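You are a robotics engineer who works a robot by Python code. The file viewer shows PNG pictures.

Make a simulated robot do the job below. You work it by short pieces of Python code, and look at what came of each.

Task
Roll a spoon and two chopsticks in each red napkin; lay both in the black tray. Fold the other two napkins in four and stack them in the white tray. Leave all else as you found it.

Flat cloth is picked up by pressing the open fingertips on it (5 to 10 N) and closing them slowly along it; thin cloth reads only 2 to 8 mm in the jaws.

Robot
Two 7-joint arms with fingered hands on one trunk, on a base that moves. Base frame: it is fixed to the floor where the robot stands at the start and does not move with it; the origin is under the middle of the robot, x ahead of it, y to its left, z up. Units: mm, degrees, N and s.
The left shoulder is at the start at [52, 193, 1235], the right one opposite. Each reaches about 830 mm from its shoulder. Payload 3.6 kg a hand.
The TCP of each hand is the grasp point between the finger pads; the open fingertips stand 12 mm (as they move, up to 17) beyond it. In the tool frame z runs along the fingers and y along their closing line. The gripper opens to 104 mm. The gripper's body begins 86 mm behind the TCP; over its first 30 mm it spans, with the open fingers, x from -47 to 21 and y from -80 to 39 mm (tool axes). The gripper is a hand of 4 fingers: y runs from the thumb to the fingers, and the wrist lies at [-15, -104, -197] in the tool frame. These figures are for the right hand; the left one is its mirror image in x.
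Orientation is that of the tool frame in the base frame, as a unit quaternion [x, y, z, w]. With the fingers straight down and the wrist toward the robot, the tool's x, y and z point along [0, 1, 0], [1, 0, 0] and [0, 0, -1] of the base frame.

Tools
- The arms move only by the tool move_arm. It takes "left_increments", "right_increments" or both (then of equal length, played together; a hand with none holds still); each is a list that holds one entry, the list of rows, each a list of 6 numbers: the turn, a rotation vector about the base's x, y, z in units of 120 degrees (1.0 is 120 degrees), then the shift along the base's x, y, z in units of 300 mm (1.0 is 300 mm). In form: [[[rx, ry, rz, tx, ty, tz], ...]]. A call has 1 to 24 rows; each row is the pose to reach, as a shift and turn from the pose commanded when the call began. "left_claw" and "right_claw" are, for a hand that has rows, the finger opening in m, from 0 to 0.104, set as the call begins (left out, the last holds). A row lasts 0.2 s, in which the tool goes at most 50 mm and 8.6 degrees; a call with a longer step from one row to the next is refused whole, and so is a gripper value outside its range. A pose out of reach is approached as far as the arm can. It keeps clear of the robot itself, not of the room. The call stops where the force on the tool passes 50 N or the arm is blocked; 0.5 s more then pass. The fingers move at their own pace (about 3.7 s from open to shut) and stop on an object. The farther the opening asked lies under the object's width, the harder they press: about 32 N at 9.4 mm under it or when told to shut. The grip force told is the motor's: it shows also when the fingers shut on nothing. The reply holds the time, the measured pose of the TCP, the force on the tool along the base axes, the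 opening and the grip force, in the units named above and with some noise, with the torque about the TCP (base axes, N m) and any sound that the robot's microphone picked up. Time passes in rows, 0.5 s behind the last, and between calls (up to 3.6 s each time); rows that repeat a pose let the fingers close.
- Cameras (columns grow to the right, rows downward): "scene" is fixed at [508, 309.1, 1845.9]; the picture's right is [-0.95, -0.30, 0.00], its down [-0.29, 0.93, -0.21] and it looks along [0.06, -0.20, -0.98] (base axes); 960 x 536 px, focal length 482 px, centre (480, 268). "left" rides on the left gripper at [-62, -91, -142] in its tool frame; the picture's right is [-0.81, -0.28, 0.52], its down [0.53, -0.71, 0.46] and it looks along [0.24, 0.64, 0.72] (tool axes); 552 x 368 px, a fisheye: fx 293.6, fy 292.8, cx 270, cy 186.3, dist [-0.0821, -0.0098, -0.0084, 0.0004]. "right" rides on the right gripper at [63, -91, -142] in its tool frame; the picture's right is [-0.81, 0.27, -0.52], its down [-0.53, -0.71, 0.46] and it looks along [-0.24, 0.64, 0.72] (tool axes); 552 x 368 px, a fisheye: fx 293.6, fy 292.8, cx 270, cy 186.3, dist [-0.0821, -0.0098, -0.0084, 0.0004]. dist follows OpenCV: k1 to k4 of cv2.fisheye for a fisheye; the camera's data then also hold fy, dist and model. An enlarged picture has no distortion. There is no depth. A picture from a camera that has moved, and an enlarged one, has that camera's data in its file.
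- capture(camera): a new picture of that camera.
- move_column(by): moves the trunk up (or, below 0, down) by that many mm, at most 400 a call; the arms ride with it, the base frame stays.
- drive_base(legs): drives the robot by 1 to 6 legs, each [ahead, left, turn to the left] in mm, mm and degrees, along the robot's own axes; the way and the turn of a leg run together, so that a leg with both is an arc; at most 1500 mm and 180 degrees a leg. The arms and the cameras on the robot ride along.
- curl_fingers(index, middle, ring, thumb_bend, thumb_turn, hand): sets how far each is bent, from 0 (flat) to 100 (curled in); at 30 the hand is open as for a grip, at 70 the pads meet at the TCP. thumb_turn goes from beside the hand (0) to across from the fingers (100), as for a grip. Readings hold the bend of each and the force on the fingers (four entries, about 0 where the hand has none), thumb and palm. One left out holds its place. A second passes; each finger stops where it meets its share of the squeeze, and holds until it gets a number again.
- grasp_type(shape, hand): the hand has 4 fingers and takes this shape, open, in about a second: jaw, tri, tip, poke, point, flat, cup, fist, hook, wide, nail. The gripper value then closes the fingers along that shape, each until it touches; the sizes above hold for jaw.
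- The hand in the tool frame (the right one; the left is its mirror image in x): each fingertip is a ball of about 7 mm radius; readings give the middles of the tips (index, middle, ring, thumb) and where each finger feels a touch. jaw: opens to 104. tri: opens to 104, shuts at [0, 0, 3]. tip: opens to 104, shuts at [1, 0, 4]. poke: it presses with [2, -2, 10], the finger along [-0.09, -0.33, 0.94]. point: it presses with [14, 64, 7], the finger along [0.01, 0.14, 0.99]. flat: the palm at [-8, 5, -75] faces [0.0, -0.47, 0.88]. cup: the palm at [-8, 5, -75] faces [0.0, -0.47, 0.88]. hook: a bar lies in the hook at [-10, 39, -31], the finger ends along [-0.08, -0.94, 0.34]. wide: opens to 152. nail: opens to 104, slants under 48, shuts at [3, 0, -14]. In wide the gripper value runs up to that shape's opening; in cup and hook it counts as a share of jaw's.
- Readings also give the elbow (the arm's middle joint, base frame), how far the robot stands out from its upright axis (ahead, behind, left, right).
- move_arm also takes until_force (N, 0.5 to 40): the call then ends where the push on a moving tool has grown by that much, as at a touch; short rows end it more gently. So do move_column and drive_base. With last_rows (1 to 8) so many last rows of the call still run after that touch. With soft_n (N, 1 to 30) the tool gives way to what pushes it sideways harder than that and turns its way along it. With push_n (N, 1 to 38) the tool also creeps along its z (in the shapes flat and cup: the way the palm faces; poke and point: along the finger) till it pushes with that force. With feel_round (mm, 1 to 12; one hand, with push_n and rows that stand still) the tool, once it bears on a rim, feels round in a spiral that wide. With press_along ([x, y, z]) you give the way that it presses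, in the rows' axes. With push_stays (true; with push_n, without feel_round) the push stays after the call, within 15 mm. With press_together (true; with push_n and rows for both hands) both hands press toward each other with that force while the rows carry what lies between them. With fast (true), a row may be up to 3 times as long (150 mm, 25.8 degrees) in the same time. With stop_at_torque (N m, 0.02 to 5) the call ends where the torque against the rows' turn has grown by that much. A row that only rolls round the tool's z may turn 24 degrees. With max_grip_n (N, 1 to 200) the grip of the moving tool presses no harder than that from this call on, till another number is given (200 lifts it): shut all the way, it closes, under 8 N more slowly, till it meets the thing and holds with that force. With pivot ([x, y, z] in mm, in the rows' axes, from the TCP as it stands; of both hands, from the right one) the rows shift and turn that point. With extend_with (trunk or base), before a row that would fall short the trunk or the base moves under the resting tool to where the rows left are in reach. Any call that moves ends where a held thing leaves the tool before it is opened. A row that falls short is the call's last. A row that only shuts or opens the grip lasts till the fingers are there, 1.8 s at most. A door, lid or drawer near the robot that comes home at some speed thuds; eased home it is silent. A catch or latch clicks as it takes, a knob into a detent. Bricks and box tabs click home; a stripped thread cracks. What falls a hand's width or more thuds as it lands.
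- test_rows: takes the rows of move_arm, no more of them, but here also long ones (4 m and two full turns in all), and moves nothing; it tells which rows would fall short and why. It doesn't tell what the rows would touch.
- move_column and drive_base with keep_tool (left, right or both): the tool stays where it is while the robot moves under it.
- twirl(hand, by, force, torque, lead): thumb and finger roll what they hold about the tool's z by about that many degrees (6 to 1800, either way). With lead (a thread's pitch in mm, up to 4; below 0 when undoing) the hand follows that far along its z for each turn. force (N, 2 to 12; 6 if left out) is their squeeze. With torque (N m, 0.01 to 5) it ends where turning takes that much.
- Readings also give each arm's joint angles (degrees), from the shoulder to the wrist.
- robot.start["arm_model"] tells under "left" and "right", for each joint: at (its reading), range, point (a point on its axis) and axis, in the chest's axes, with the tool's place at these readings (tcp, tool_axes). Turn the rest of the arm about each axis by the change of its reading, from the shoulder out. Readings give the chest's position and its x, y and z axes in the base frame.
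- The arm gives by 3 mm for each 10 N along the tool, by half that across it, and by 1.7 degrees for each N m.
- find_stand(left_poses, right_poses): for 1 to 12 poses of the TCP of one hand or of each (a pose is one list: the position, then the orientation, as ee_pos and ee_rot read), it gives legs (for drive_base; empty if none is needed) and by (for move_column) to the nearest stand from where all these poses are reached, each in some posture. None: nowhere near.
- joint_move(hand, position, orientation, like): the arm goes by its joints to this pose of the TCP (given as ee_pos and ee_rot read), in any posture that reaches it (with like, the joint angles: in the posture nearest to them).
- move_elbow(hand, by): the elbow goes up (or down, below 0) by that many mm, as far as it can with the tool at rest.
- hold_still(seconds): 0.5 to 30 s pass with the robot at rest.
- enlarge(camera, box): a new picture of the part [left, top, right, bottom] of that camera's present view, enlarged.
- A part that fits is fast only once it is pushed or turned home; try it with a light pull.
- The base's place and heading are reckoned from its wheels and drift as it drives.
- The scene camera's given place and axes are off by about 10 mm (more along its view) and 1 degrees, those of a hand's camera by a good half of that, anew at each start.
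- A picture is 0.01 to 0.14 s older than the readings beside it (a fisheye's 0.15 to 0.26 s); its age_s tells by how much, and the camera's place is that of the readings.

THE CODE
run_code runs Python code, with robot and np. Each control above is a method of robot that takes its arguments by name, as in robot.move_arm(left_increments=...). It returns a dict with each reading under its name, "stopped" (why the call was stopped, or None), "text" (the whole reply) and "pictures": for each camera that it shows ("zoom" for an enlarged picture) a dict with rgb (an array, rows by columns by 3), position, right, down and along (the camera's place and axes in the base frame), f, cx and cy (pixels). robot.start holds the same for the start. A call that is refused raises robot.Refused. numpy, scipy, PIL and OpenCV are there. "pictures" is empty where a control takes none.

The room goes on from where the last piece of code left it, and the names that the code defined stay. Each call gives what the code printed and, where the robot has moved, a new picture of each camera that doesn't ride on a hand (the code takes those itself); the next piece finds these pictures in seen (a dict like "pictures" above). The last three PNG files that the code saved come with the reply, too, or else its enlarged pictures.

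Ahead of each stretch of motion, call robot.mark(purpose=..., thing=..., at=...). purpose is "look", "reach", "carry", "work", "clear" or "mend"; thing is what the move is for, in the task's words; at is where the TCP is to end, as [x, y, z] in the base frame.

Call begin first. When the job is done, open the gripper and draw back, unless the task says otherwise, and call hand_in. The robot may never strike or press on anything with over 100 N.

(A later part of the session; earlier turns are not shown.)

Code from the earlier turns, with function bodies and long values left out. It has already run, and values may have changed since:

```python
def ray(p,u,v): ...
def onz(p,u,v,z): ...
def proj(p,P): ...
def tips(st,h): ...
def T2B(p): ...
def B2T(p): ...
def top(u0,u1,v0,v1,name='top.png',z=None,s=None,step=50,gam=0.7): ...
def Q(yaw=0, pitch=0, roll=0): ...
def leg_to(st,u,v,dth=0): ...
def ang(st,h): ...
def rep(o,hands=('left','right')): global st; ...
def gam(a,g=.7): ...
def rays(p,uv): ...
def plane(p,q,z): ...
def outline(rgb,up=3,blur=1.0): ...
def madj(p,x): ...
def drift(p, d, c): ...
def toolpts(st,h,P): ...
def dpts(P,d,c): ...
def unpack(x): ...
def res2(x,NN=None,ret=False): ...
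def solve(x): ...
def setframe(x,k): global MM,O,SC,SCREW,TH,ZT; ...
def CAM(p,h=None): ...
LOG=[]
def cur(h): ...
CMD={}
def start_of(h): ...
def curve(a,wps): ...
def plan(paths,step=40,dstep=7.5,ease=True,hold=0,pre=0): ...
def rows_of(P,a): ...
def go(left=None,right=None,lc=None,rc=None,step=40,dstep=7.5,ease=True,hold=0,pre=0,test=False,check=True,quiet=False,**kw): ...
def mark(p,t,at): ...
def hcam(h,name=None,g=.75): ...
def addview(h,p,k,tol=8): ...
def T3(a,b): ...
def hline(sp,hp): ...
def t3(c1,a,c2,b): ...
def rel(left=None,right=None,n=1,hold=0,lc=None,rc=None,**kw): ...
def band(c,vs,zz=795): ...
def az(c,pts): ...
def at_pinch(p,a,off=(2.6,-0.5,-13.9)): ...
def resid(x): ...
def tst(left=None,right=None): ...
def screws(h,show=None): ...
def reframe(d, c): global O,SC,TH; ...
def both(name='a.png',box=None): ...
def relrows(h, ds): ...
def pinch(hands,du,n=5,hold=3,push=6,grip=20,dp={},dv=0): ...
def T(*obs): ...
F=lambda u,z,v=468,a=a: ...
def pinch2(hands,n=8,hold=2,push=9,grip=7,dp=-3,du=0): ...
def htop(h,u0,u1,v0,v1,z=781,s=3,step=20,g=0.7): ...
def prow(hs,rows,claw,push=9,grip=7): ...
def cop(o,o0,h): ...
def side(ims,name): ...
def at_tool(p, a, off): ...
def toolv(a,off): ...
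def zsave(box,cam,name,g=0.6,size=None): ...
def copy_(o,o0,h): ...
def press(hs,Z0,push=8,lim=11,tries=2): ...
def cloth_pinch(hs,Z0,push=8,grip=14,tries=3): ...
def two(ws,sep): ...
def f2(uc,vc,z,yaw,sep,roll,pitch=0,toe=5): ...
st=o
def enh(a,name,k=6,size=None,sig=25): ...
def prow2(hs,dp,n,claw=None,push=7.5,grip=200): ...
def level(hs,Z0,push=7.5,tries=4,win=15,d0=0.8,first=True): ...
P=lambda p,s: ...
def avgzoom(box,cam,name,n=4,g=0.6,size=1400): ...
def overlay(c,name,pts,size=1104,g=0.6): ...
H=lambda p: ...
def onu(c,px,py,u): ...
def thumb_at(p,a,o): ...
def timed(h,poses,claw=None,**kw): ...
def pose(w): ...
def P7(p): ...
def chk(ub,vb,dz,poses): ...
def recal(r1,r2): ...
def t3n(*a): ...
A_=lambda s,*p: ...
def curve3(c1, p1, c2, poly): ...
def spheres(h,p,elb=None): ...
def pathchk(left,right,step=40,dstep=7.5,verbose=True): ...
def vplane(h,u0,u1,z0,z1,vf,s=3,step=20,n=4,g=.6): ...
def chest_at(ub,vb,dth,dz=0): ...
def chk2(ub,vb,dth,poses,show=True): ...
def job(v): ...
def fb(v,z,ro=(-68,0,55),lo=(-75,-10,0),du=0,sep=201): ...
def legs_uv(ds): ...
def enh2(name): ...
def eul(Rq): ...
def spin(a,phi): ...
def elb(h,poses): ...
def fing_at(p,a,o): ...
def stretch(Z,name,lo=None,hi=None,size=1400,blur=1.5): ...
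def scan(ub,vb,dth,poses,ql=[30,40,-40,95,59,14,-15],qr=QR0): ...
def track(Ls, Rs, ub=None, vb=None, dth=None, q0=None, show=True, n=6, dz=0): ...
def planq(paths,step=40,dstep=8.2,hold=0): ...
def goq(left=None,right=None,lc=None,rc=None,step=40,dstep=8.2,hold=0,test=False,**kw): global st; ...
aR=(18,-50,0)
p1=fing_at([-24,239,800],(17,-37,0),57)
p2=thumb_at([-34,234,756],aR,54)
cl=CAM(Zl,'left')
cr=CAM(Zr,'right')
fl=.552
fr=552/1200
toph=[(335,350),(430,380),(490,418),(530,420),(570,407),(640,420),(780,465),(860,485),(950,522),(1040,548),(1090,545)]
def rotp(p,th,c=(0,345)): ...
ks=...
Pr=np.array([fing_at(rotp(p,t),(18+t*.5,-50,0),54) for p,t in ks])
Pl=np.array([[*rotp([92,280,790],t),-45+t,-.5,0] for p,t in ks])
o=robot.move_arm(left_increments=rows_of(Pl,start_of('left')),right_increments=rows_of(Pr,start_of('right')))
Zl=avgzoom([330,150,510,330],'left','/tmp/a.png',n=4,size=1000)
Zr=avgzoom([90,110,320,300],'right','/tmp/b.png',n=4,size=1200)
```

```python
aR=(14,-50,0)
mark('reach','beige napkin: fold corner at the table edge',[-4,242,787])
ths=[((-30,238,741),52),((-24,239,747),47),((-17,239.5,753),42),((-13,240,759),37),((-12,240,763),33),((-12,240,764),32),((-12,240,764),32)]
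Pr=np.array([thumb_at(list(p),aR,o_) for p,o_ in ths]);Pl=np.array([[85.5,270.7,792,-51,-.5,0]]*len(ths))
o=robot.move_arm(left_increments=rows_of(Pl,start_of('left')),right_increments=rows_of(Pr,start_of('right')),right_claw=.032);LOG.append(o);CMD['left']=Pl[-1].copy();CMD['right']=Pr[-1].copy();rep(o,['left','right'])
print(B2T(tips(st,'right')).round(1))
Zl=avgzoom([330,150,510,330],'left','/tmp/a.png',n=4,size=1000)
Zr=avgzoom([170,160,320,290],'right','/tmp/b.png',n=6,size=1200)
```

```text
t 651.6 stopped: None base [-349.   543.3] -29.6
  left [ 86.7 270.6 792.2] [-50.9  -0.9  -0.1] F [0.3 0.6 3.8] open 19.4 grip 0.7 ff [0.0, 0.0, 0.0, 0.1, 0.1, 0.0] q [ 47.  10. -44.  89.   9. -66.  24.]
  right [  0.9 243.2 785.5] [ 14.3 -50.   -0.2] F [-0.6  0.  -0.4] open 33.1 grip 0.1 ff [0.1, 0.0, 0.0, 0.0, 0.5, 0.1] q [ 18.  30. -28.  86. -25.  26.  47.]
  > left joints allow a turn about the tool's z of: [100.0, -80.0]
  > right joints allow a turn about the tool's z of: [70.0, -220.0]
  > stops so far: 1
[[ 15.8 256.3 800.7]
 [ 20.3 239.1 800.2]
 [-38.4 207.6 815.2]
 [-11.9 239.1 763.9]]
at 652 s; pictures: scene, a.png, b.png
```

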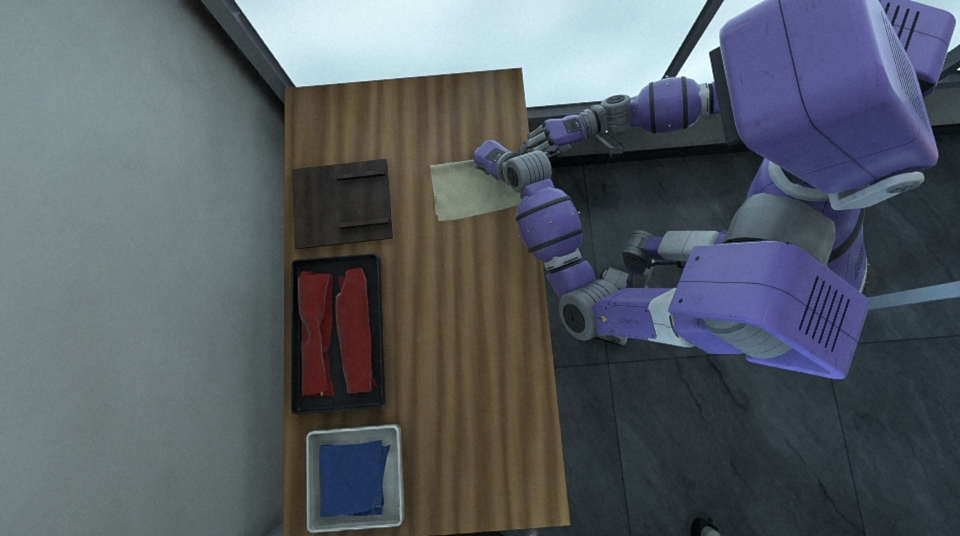

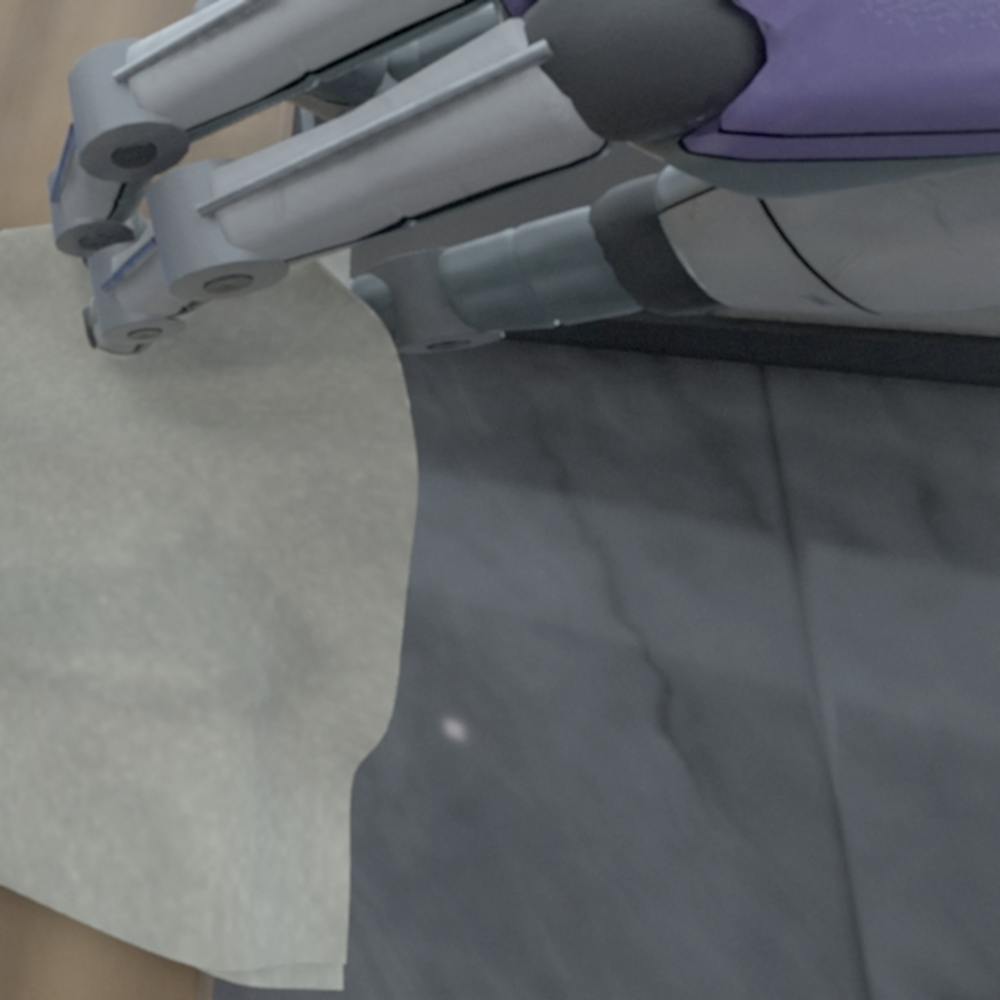

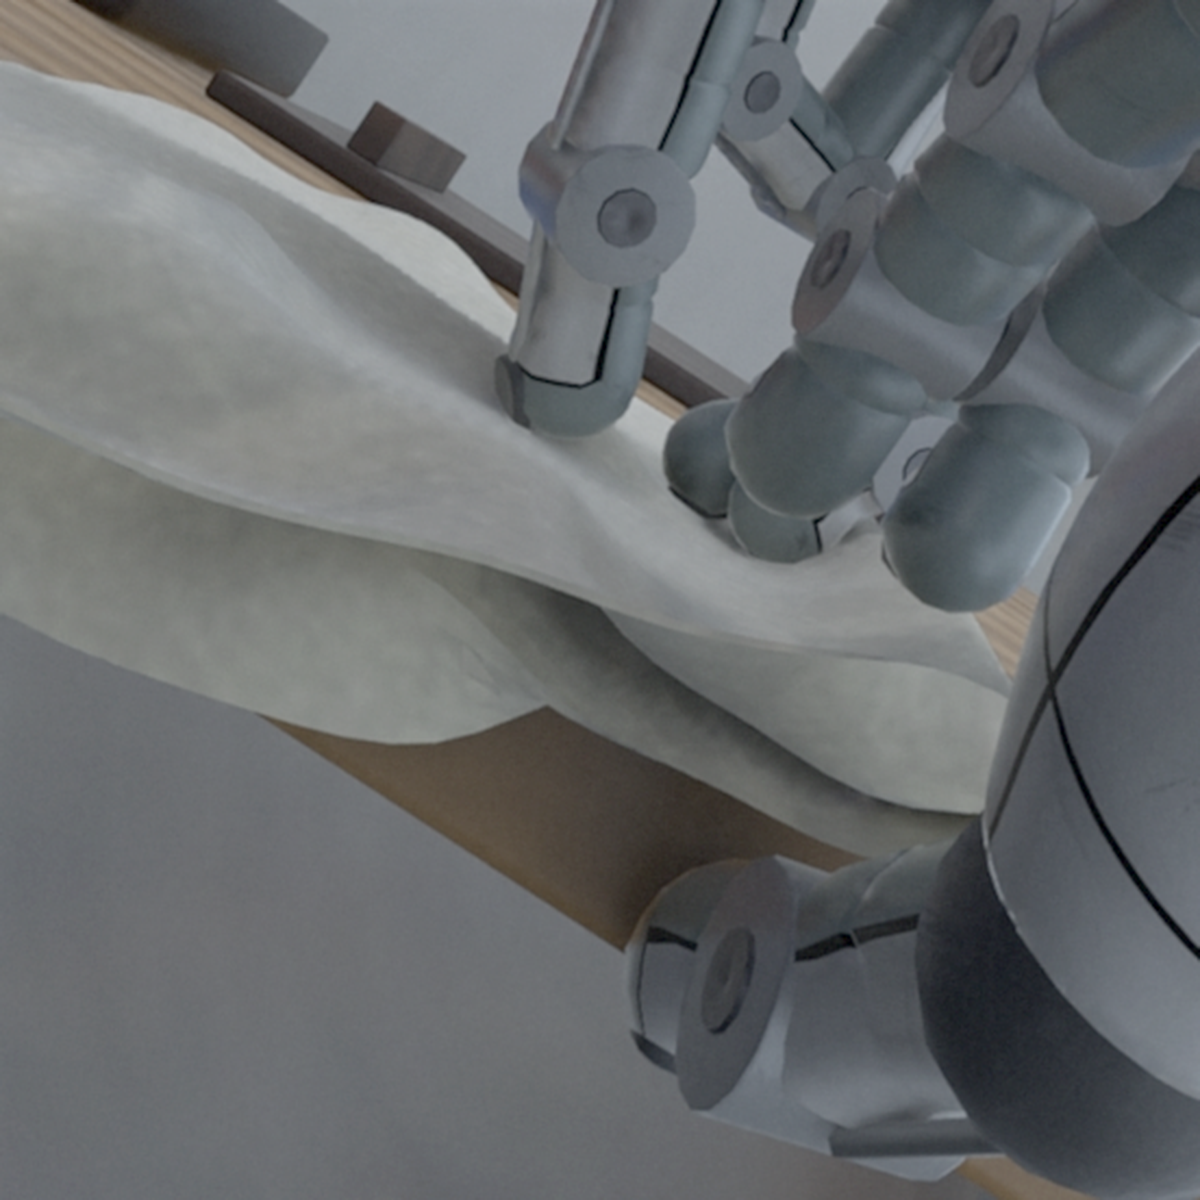

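```python
cl=CAM(Zl,'left')
for p,z in [((350,255),782),((320,265),792),((380,315),790),((200,975),779.4)]: print(p,B2T(onz(cl,*A_(.552,*p),z)).round(1))
print(proj(cl,tips(st,'right'))/.552)
ths=[((-12.5,240,767),30),((-12.5,240,771),25),((-12.5,240,775),19.5),((-12.5,240,778),14),((-12,240,780),8.5),((-11.5,240,781),4),((-11,240,781.5),2),((-11,240,781.5),2),((-11,240,781.5),2)]
Pr=[thumb_at(list(p),aR,o_) for p,o_ in ths];print(np.round(Pr[-1],1))
mark('reach','beige napkin: grip the fold corner',list(Pr[-1][:3]))
timed('right',Pr,0,max_grip_n=12)
print(B2T(tips(st,'right')).round(1))
Zl=avgzoom([330,150,510,330],'left','/tmp/a.png',n=4,size=1000)
Zr=avgzoom([170,160,320,290],'right','/tmp/b.png',n=6,size=1200)
```

```text
(350, 255) [-17.4 233.8 782. ]
(320, 265) [-13.1 240.8 792. ]
(380, 315) [-22.3 249.  790. ]
(200, 975) [ -3.  354.2 779.4]
[[136.2 308.8]
 [126.8 230.5]
 [517.3  25.4]
 [318.7 311.1]]
[ -7.1 241.  790.2  14.  -50.    0. ]
t 653.9 stopped: None base [-349.   543.3] -29.6
  right [ -6.8 241.6 792.1] [ 14.4 -50.1  -0.2] F [0.8 0.  2.1] open 1.4 grip 12.0 ff [0.0, 0.1, 0.0, 0.1, 0.1, 0.0] q [ 17.  32. -28.  89. -25.  26.  48.]
  > right joints allow a turn about the tool's z of: [70.0, -220.0]
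  > stops so far: 1
[[ -7.7 250.4 789.5]
 [ -2.7 234.  791. ]
 [-49.3 204.9 825.1]
 [-16.1 240.  779.2]]
at 654 s; pictures: scene, a.png, b.png
```

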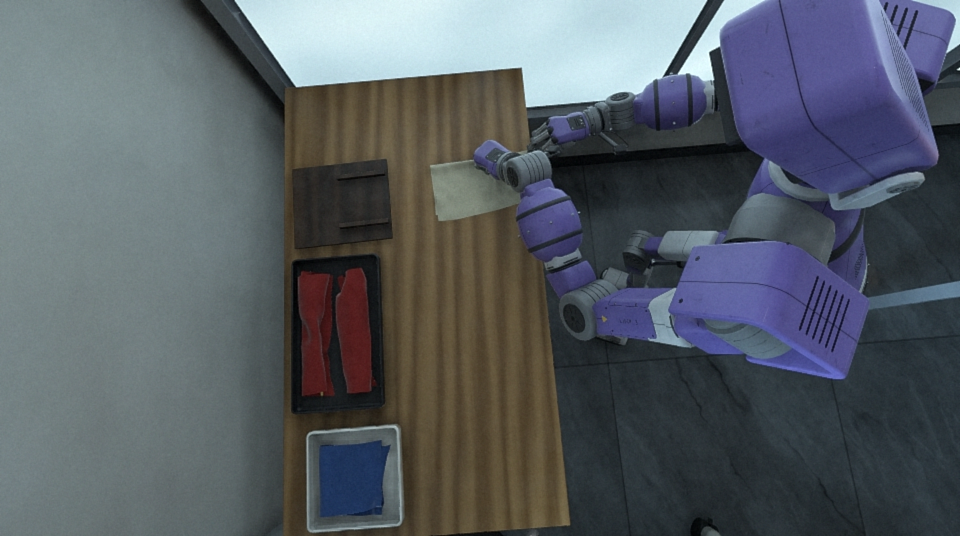

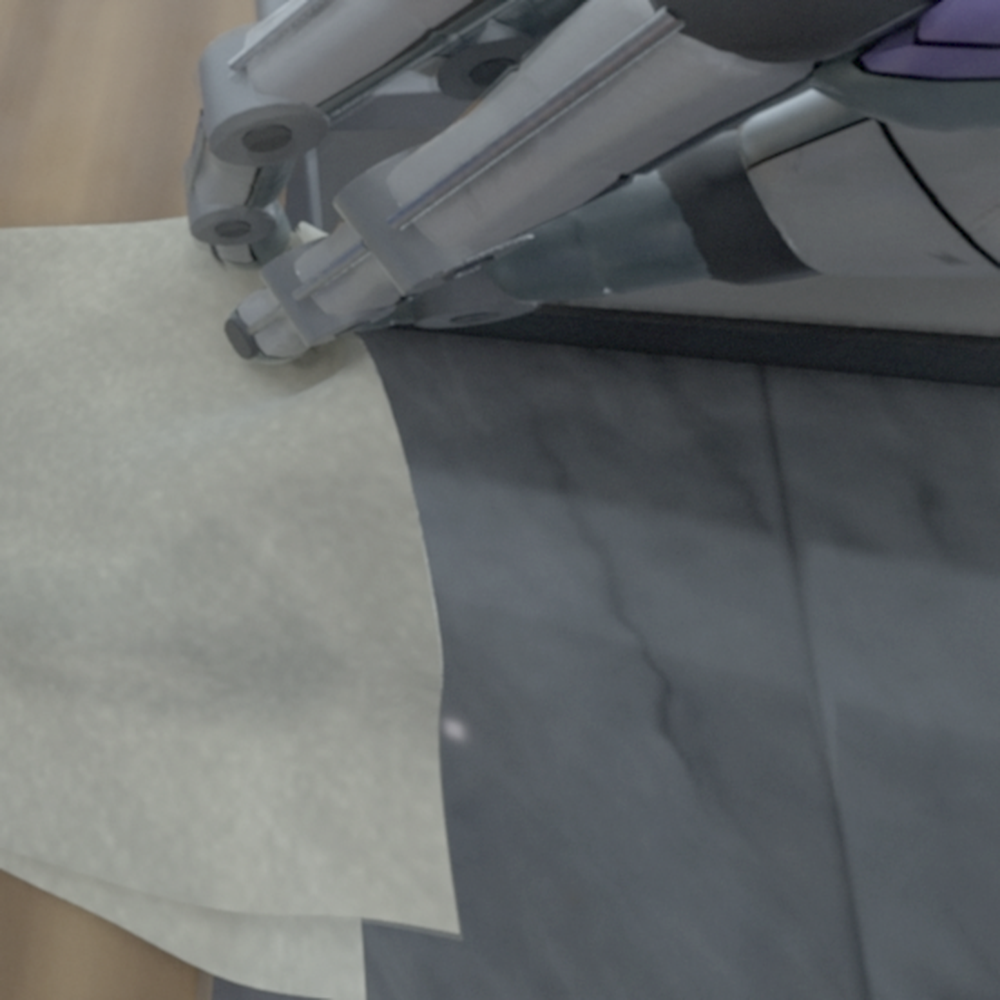

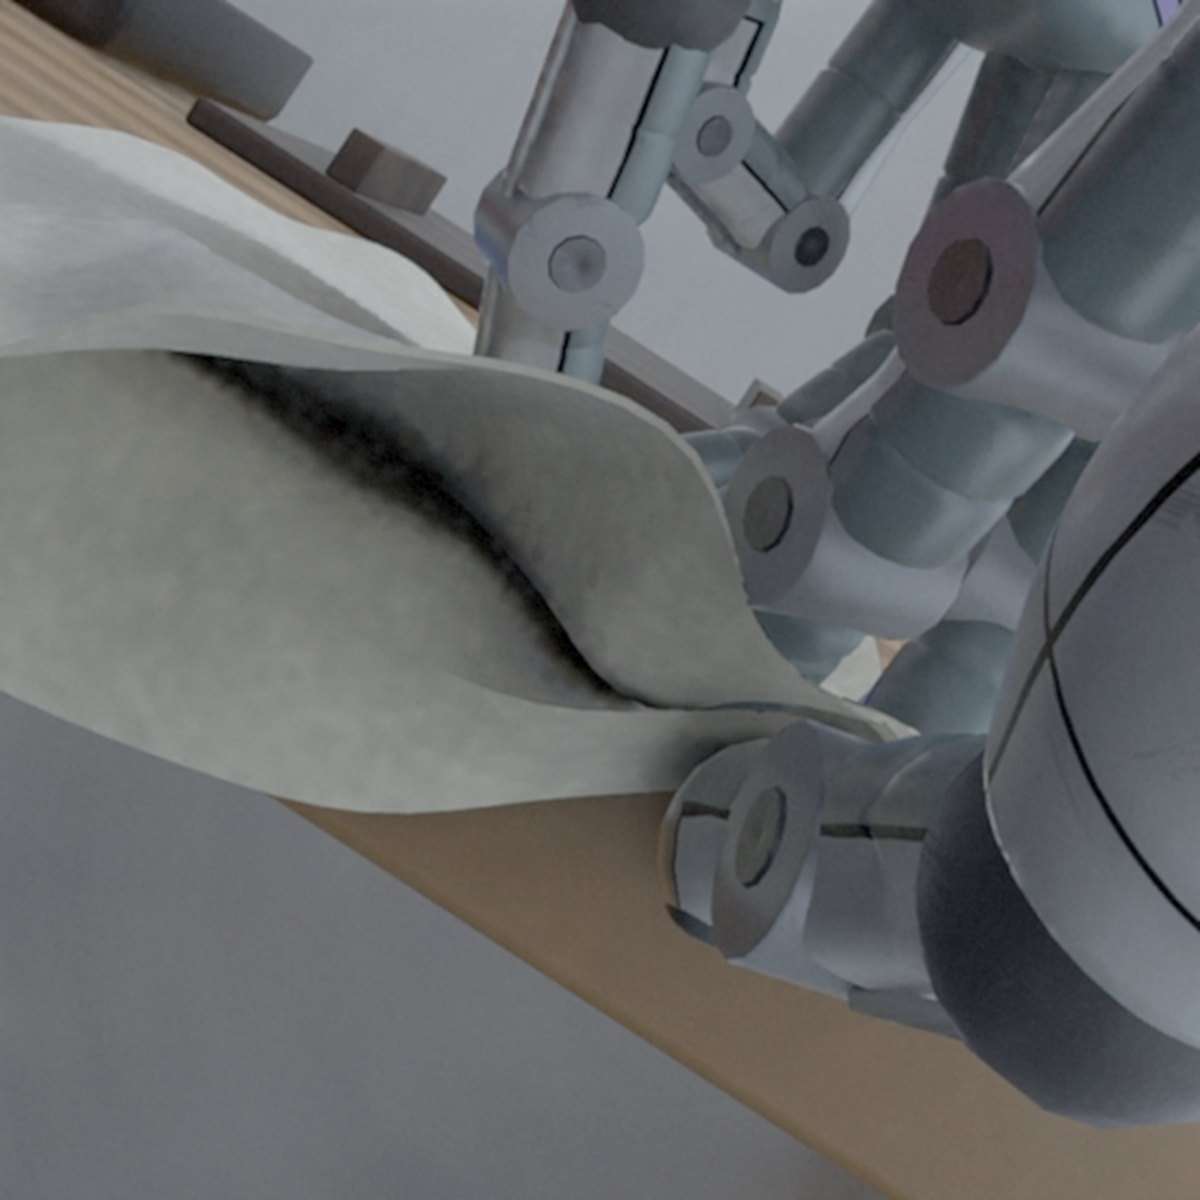

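```python
Zl=avgzoom([340,230,480,368],'left','/tmp/a.png',n=4,size=1000)
Zr=avgzoom([110,110,300,280],'right','/tmp/b.png',n=4,size=1200)
```

```text
at 654 s; pictures: a.png, b.png
```

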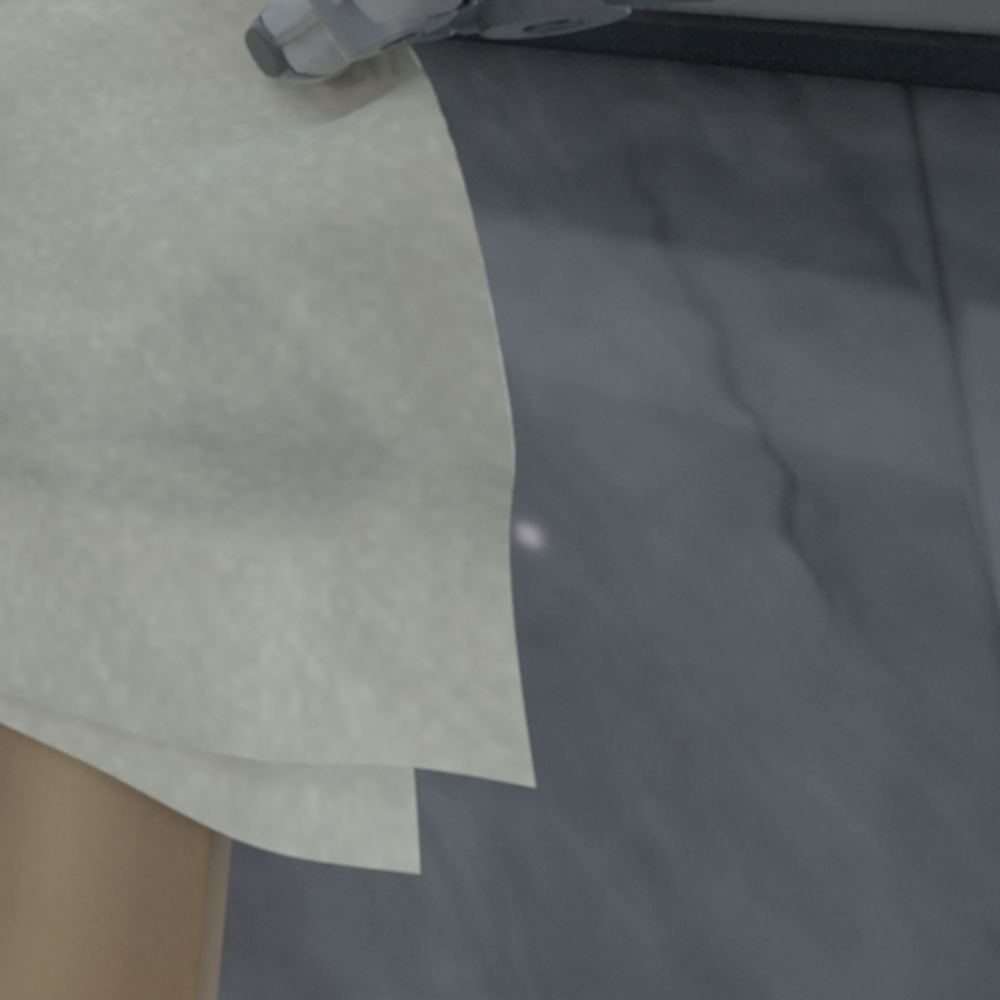

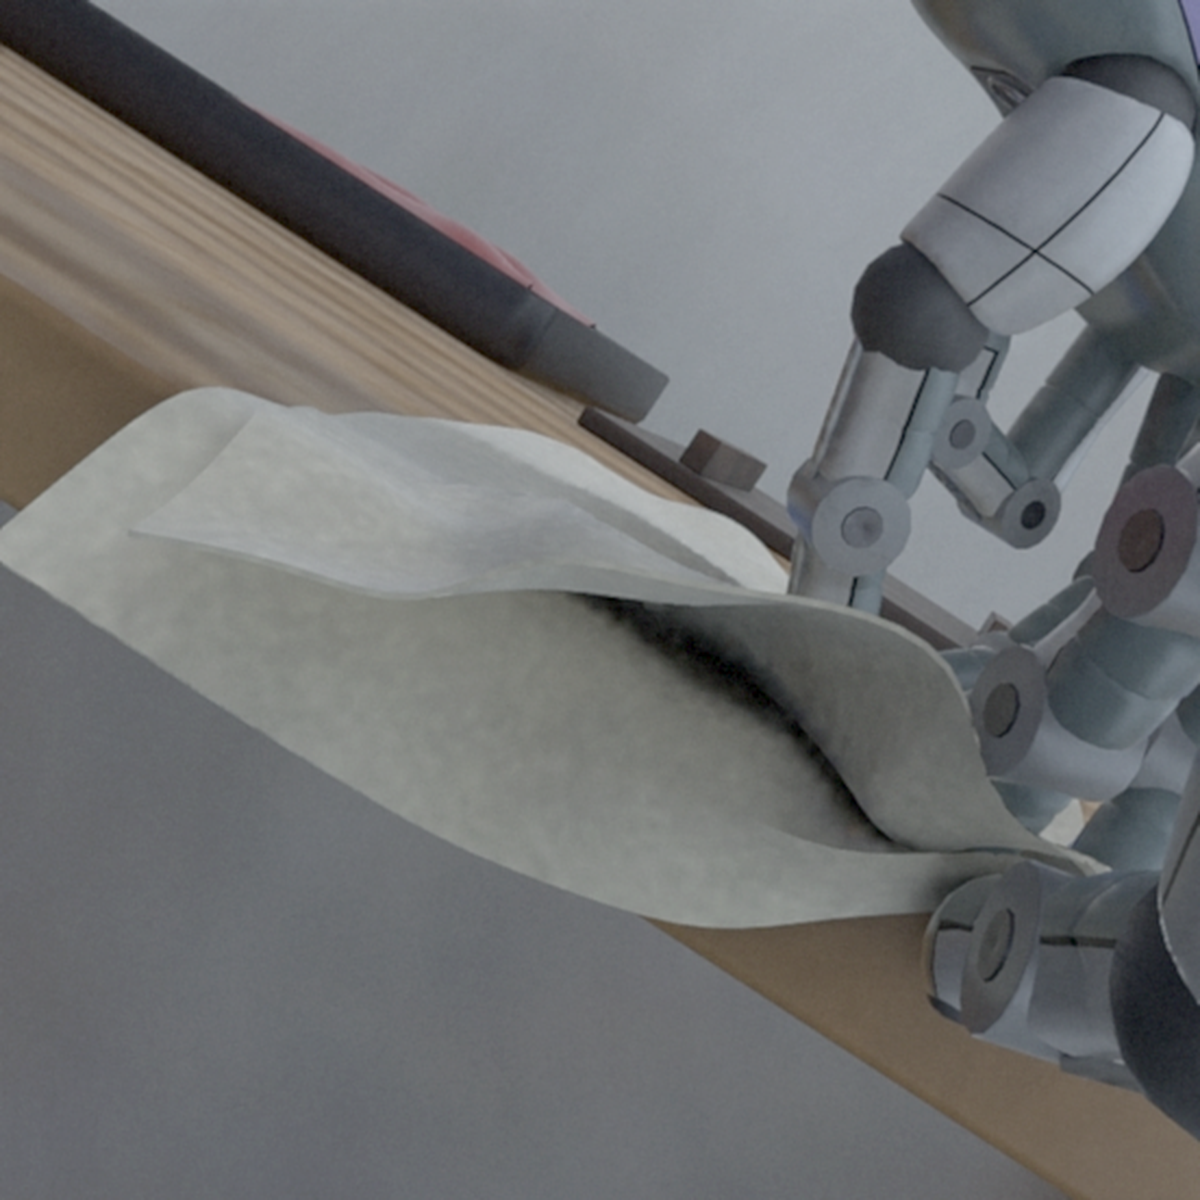

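```python
cl=CAM(Zl,'left');cr=CAM(Zr,'right');fl=.552;fr=552/1200
print('lower corner',t3(cl,A_(fl,420,873),cr,A_(fr,-3,556)))
print('top corner',t3(cl,A_(fl,536,787),cr,A_(fr,130,531)))
for p,z in [((215,830),781),((215,757),785),((0,722),781),((0,695),784)]: print(p,B2T(onz(cl,*A_(fl,*p),z)).round(1))
lowh=[(-3,556),(200,695),(400,820),(600,900),(740,928)]
print('low hem',curve3(cl,A_(fl,416,775),cr,np.array(lowh)*fr))
aL=(-13,-50,0)
pre=thumb_at([-44,326,741],aL,58)
Lw=[[84,276,806,-50,-4,0],[55,310,832,-42,-16,0],[10,338,826,-28,-33,0],[-20,336,795,-17,-46,0],list(pre)]
print(np.round(pre,1));r_=list(CMD['right'])
track([cur('left')]+Lw+[thumb_at([-19,324,781.5],aL,2)],[r_]*7,n=3)
P_=goq(left=Lw,test=True,step=16)
for p in P_['left']: print(np.round(p).astype(int),np.round(B2T(T2B(np.array(p[:3]))+Q(*p[3:]).apply([[0,-37.3,2.5],[-6,36,4],[11,36,4]]))).astype(int).tolist())
```

```text
lower corner (array([-22.9, 350.7, 758.7]), [1.4, 1.4])
top corner (array([-33.5, 334.8, 771. ]), [0.7, 0.7])
(215, 830) [ -3.2 353.  781. ]
(215, 757) [ -2.9 345.1 785. ]
(0, 722) [ 23.9 355.3 781. ]
(0, 695) [ 23.6 351.6 784. ]
low hem (array([-22.8, 342.3, 758.4]), [0.1, 0.1])
[-22.5 321.  771.2 -13.  -50.    0. ]
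  0 err 0 ev 215 gap 68 L [ 44  11 -43  94   6 -66  26] R [ 17  32 -28  88 -25  26  47] [-474.  215.  960.]
  1 err 0 ev 215 gap 68 L [ 31  14 -43 111 -14 -64  38] R [ 17  32 -28  88 -25  26  47] [-474.  215.  960.]
  2 err 0 ev 215 gap 70 L [ 11   9 -45 111 -60 -55  64] R [ 17  32 -28  88 -25  26  47] [-474.  215.  960.]
  3 err 0 ev 215 gap 22 L [  9   0 -50  91 -96 -63  95] R [ 17  32 -28  88 -25  26  47] [-474.  215.  960.]
  4 err 0 ev 215 gap -1 L [  13   -5  -52   75 -103  -71  106] R [ 17  32 -28  88 -25  26  47] [-474.  215.  960.]
  5 err 0 ev 215 gap -6 L [  12   -4  -51   81 -101  -69  102] R [ 17  32 -28  88 -25  26  47] [-474.  215.  960.]
14 rows: every row is in reach
[ 85 273 799 -51  -2   0] [[61, 302, 795], [103, 241, 797], [117, 252, 797]]
[ 82 280 812 -49  -6   0] [[58, 308, 806], [101, 249, 812], [114, 260, 812]]
[ 75 290 821 -47  -9   0] [[50, 316, 813], [95, 259, 823], [108, 270, 823]]
[ 66 300 829 -45 -12   0] [[41, 325, 818], [87, 270, 832], [99, 282, 832]]
[ 55 310 832 -42 -16   0] [[29, 333, 819], [78, 281, 838], [89, 294, 838]]
[ 44 319 831 -39 -20   0] [[17, 341, 816], [68, 293, 840], [78, 306, 840]]
[ 32 329 830 -35 -24   0] [[5, 348, 813], [57, 304, 841], [66, 318, 841]]
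[ 19 336 828 -31 -29   0] [[-8, 352, 808], [44, 314, 842], [53, 328, 842]]
[  5 338 824 -26 -35   0] [[-21, 351, 801], [31, 319, 841], [39, 334, 841]]
[ -7 338 815 -22 -40   0] [[-32, 348, 789], [19, 320, 835], [25, 336, 835]]
[-16 337 803 -19 -44   0] [[-40, 345, 776], [9, 322, 825], [14, 338, 825]]
[-21 334 789 -16 -47   0] [[-44, 341, 760], [4, 321, 813], [8, 337, 813]]
[-22 326 777 -14 -49   0] [[-44, 331, 747], [2, 314, 802], [6, 330, 802]]
[-23 321 771 -13 -50   0] [[-44, 326, 741], [2, 309, 796], [6, 326, 796]]
at 654 s; pictures: scene
```

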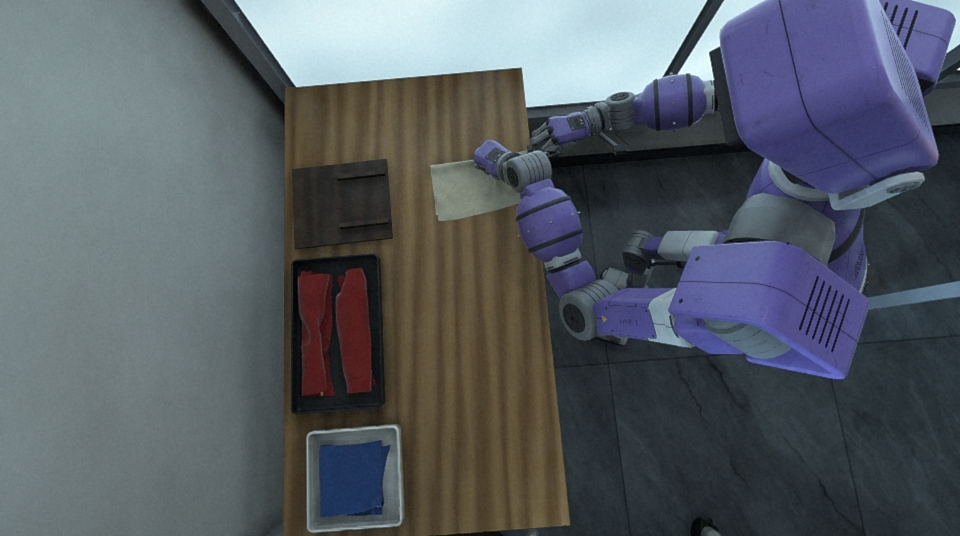

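```python
aL=(-15,-50,0)
Lw=[[84,276,806,-50,-4,0],[52,310,832,-42,-16,0],[4,338,826,-28,-33,0],[-25,336,798,-18,-46,0],list(thumb_at([-44,331,752],aL,48)),list(thumb_at([-30,328,748],aL,48)),list(thumb_at([-19,326,752],aL,48))]
mark('reach','beige napkin: hem corners at the table edge',Lw[-1][:3])
goq(left=Lw,lc=48,step=15,hold=1)
print(B2T(tips(st,'left')).round(1))
Zl=avgzoom([230,150,400,300],'left','/tmp/a.png',n=4,size=1000)
Zr=avgzoom([70,80,300,280],'right','/tmp/b.png',n=4,size=1200)
top(-80,300,160,440,'/tmp/c.png',step=20)
```

```text
t 658.0 stopped: None base [-349.   543.3] -29.6
  left [ -0.3 321.5 776.5] [-15.1 -50.    0.2] F [-0.6 -0.4 -0.9] open 46.1 grip 0.1 ff [0.0, 0.0, 0.0, 0.0, 0.0, 0.1] q [ 21.   2. -61.  78. -90. -75. 104.]
  > left joints allow a turn about the tool's z of: [290.0, -10.0]
  > stops so far: 1
[[ 19.1 306.4 797.6]
 [ 24.6 324.  798.2]
 [-39.3 357.5 807.4]
 [-17.6 326.8 750.1]]
at 658 s; pictures: scene, a.png, b.png, c.png
```

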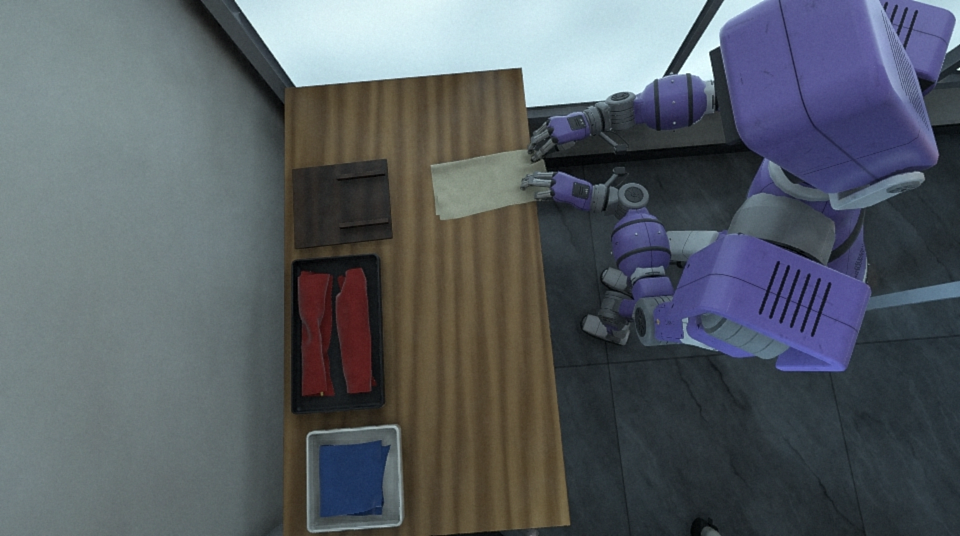

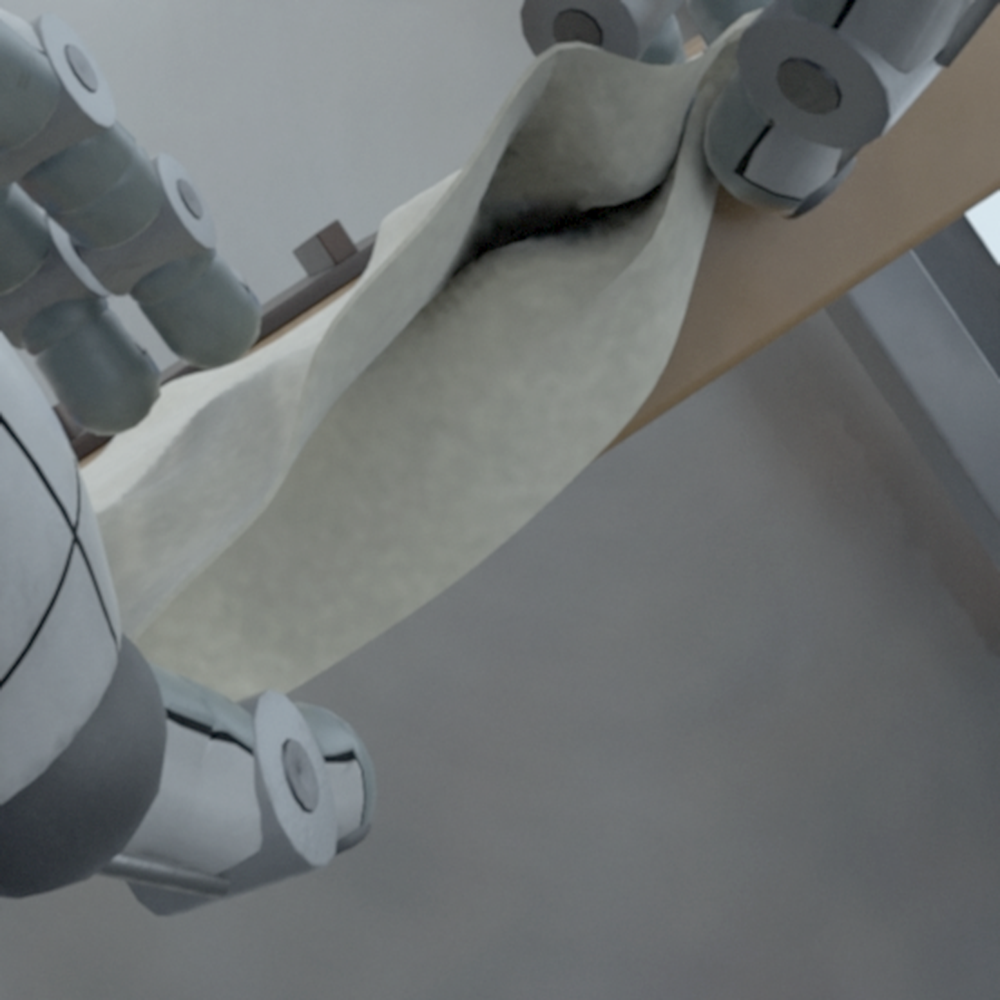

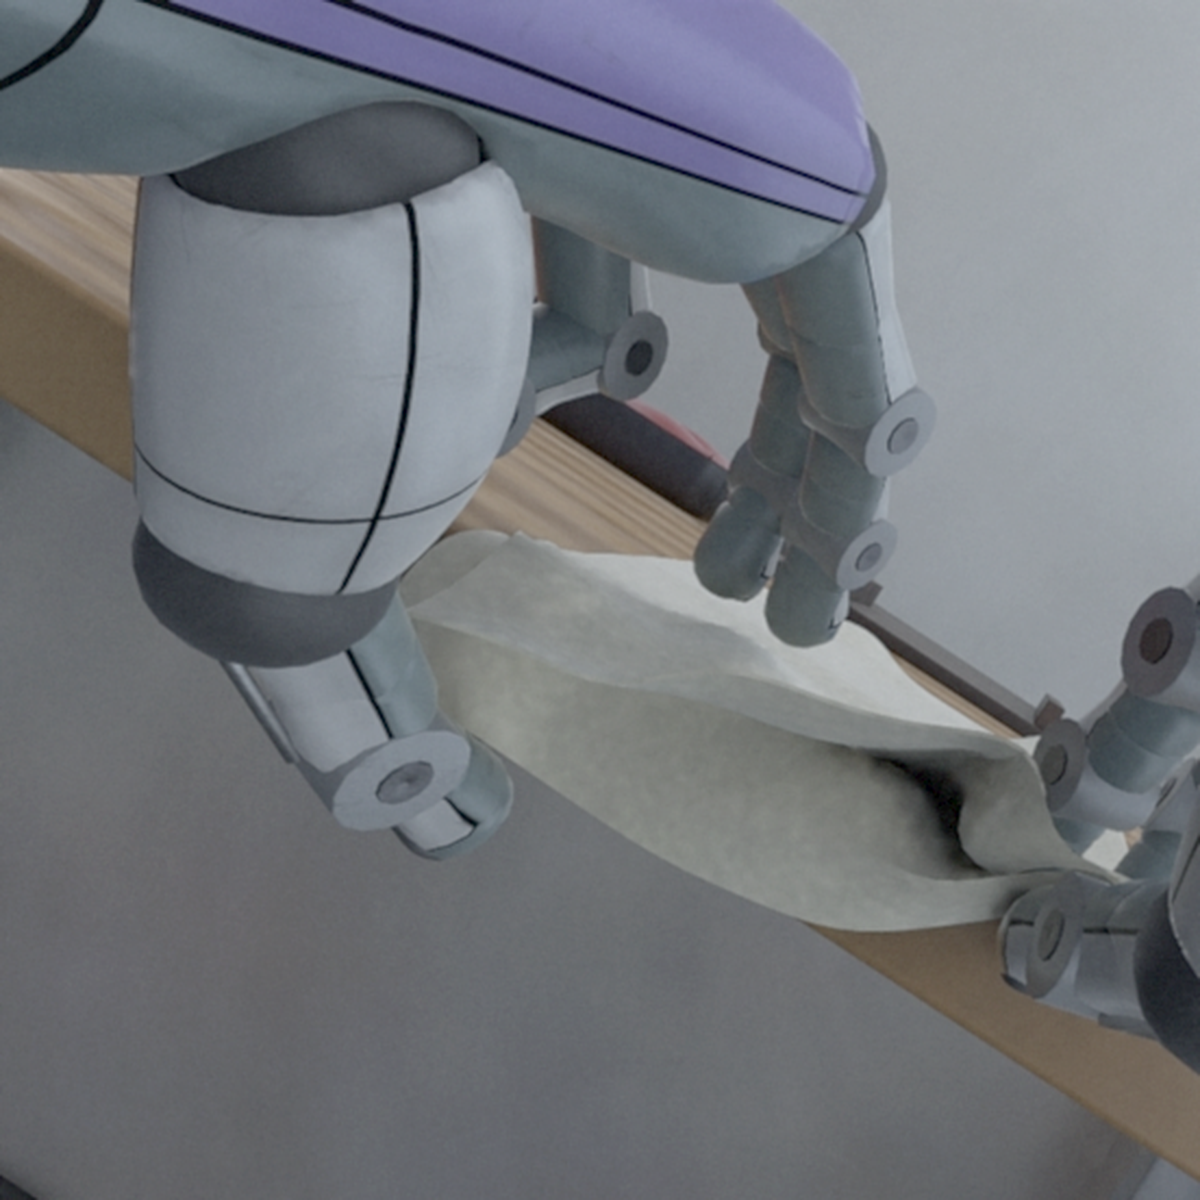

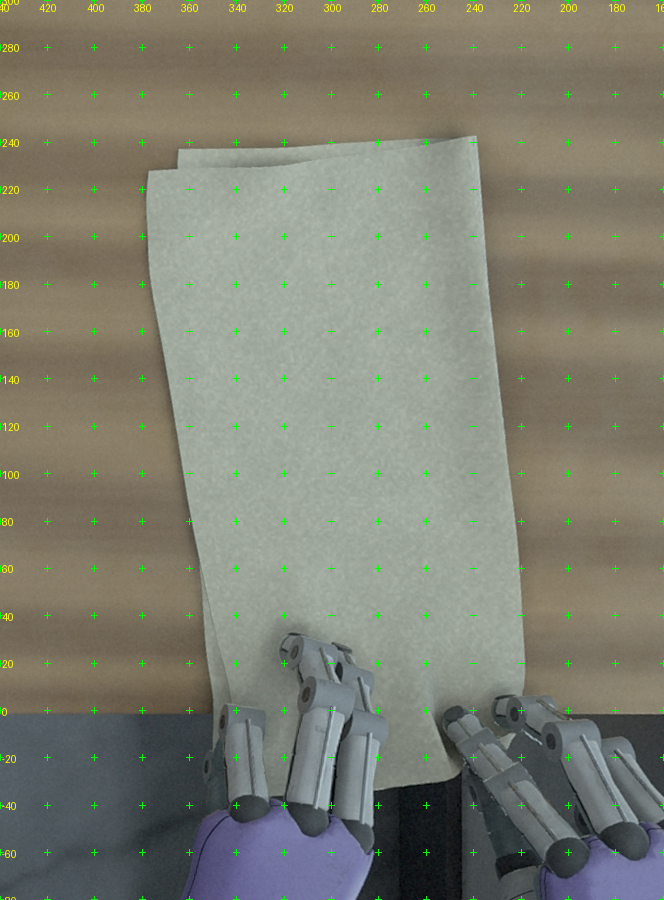

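```python
ths=[((-17,326.5,754),43),((-16,326.5,759),37.5),((-16,326.5,764),32),((-16,326.5,769),26.5),((-16,326.5,773),21),((-16,327,776),15.5),((-16,327.5,778.5),10),((-16,328,780),5),((-16,328,781),2),((-16,328,781),2),((-16,328,781),2)]
Pl=[thumb_at(list(p),aL,o_) for p,o_ in ths];print(np.round(Pl[-1],1))
mark('reach','beige napkin: grip the hem corners',list(Pl[-1][:3]))
timed('left',Pl,0,max_grip_n=12)
print(B2T(tips(st,'left')).round(1))
Zl=avgzoom([230,150,400,300],'left','/tmp/a.png',n=4,size=1000)
Zr=avgzoom([90,100,300,280],'right','/tmp/b.png',n=4,size=1200)
top(-80,120,190,400,'/tmp/c.png',step=20)
```

```text
[-12.1 326.9 789.7 -15.  -50.    0. ]
t 660.7 stopped: None base [-349.   543.3] -29.6
  left [-11.5 326.3 789.2] [-15.1 -50.2   0.1] F [ 0.4 -2.5  3.1] open 0.0 grip 11.9 ff [0.0, 0.1, 0.1, 0.0, 0.0, 0.1] q [ 19.   3. -61.  82. -91. -76. 101.]
  > left joints allow a turn about the tool's z of: [290.0, 0.0]
  > stops so far: 1
[[-10.6 314.4 788. ]
 [ -1.3 334.5 789.8]
 [-54.9 363.8 822.8]
 [-14.6 326.8 779.3]]
at 661 s; pictures: scene, a.png, b.png, c.png
```

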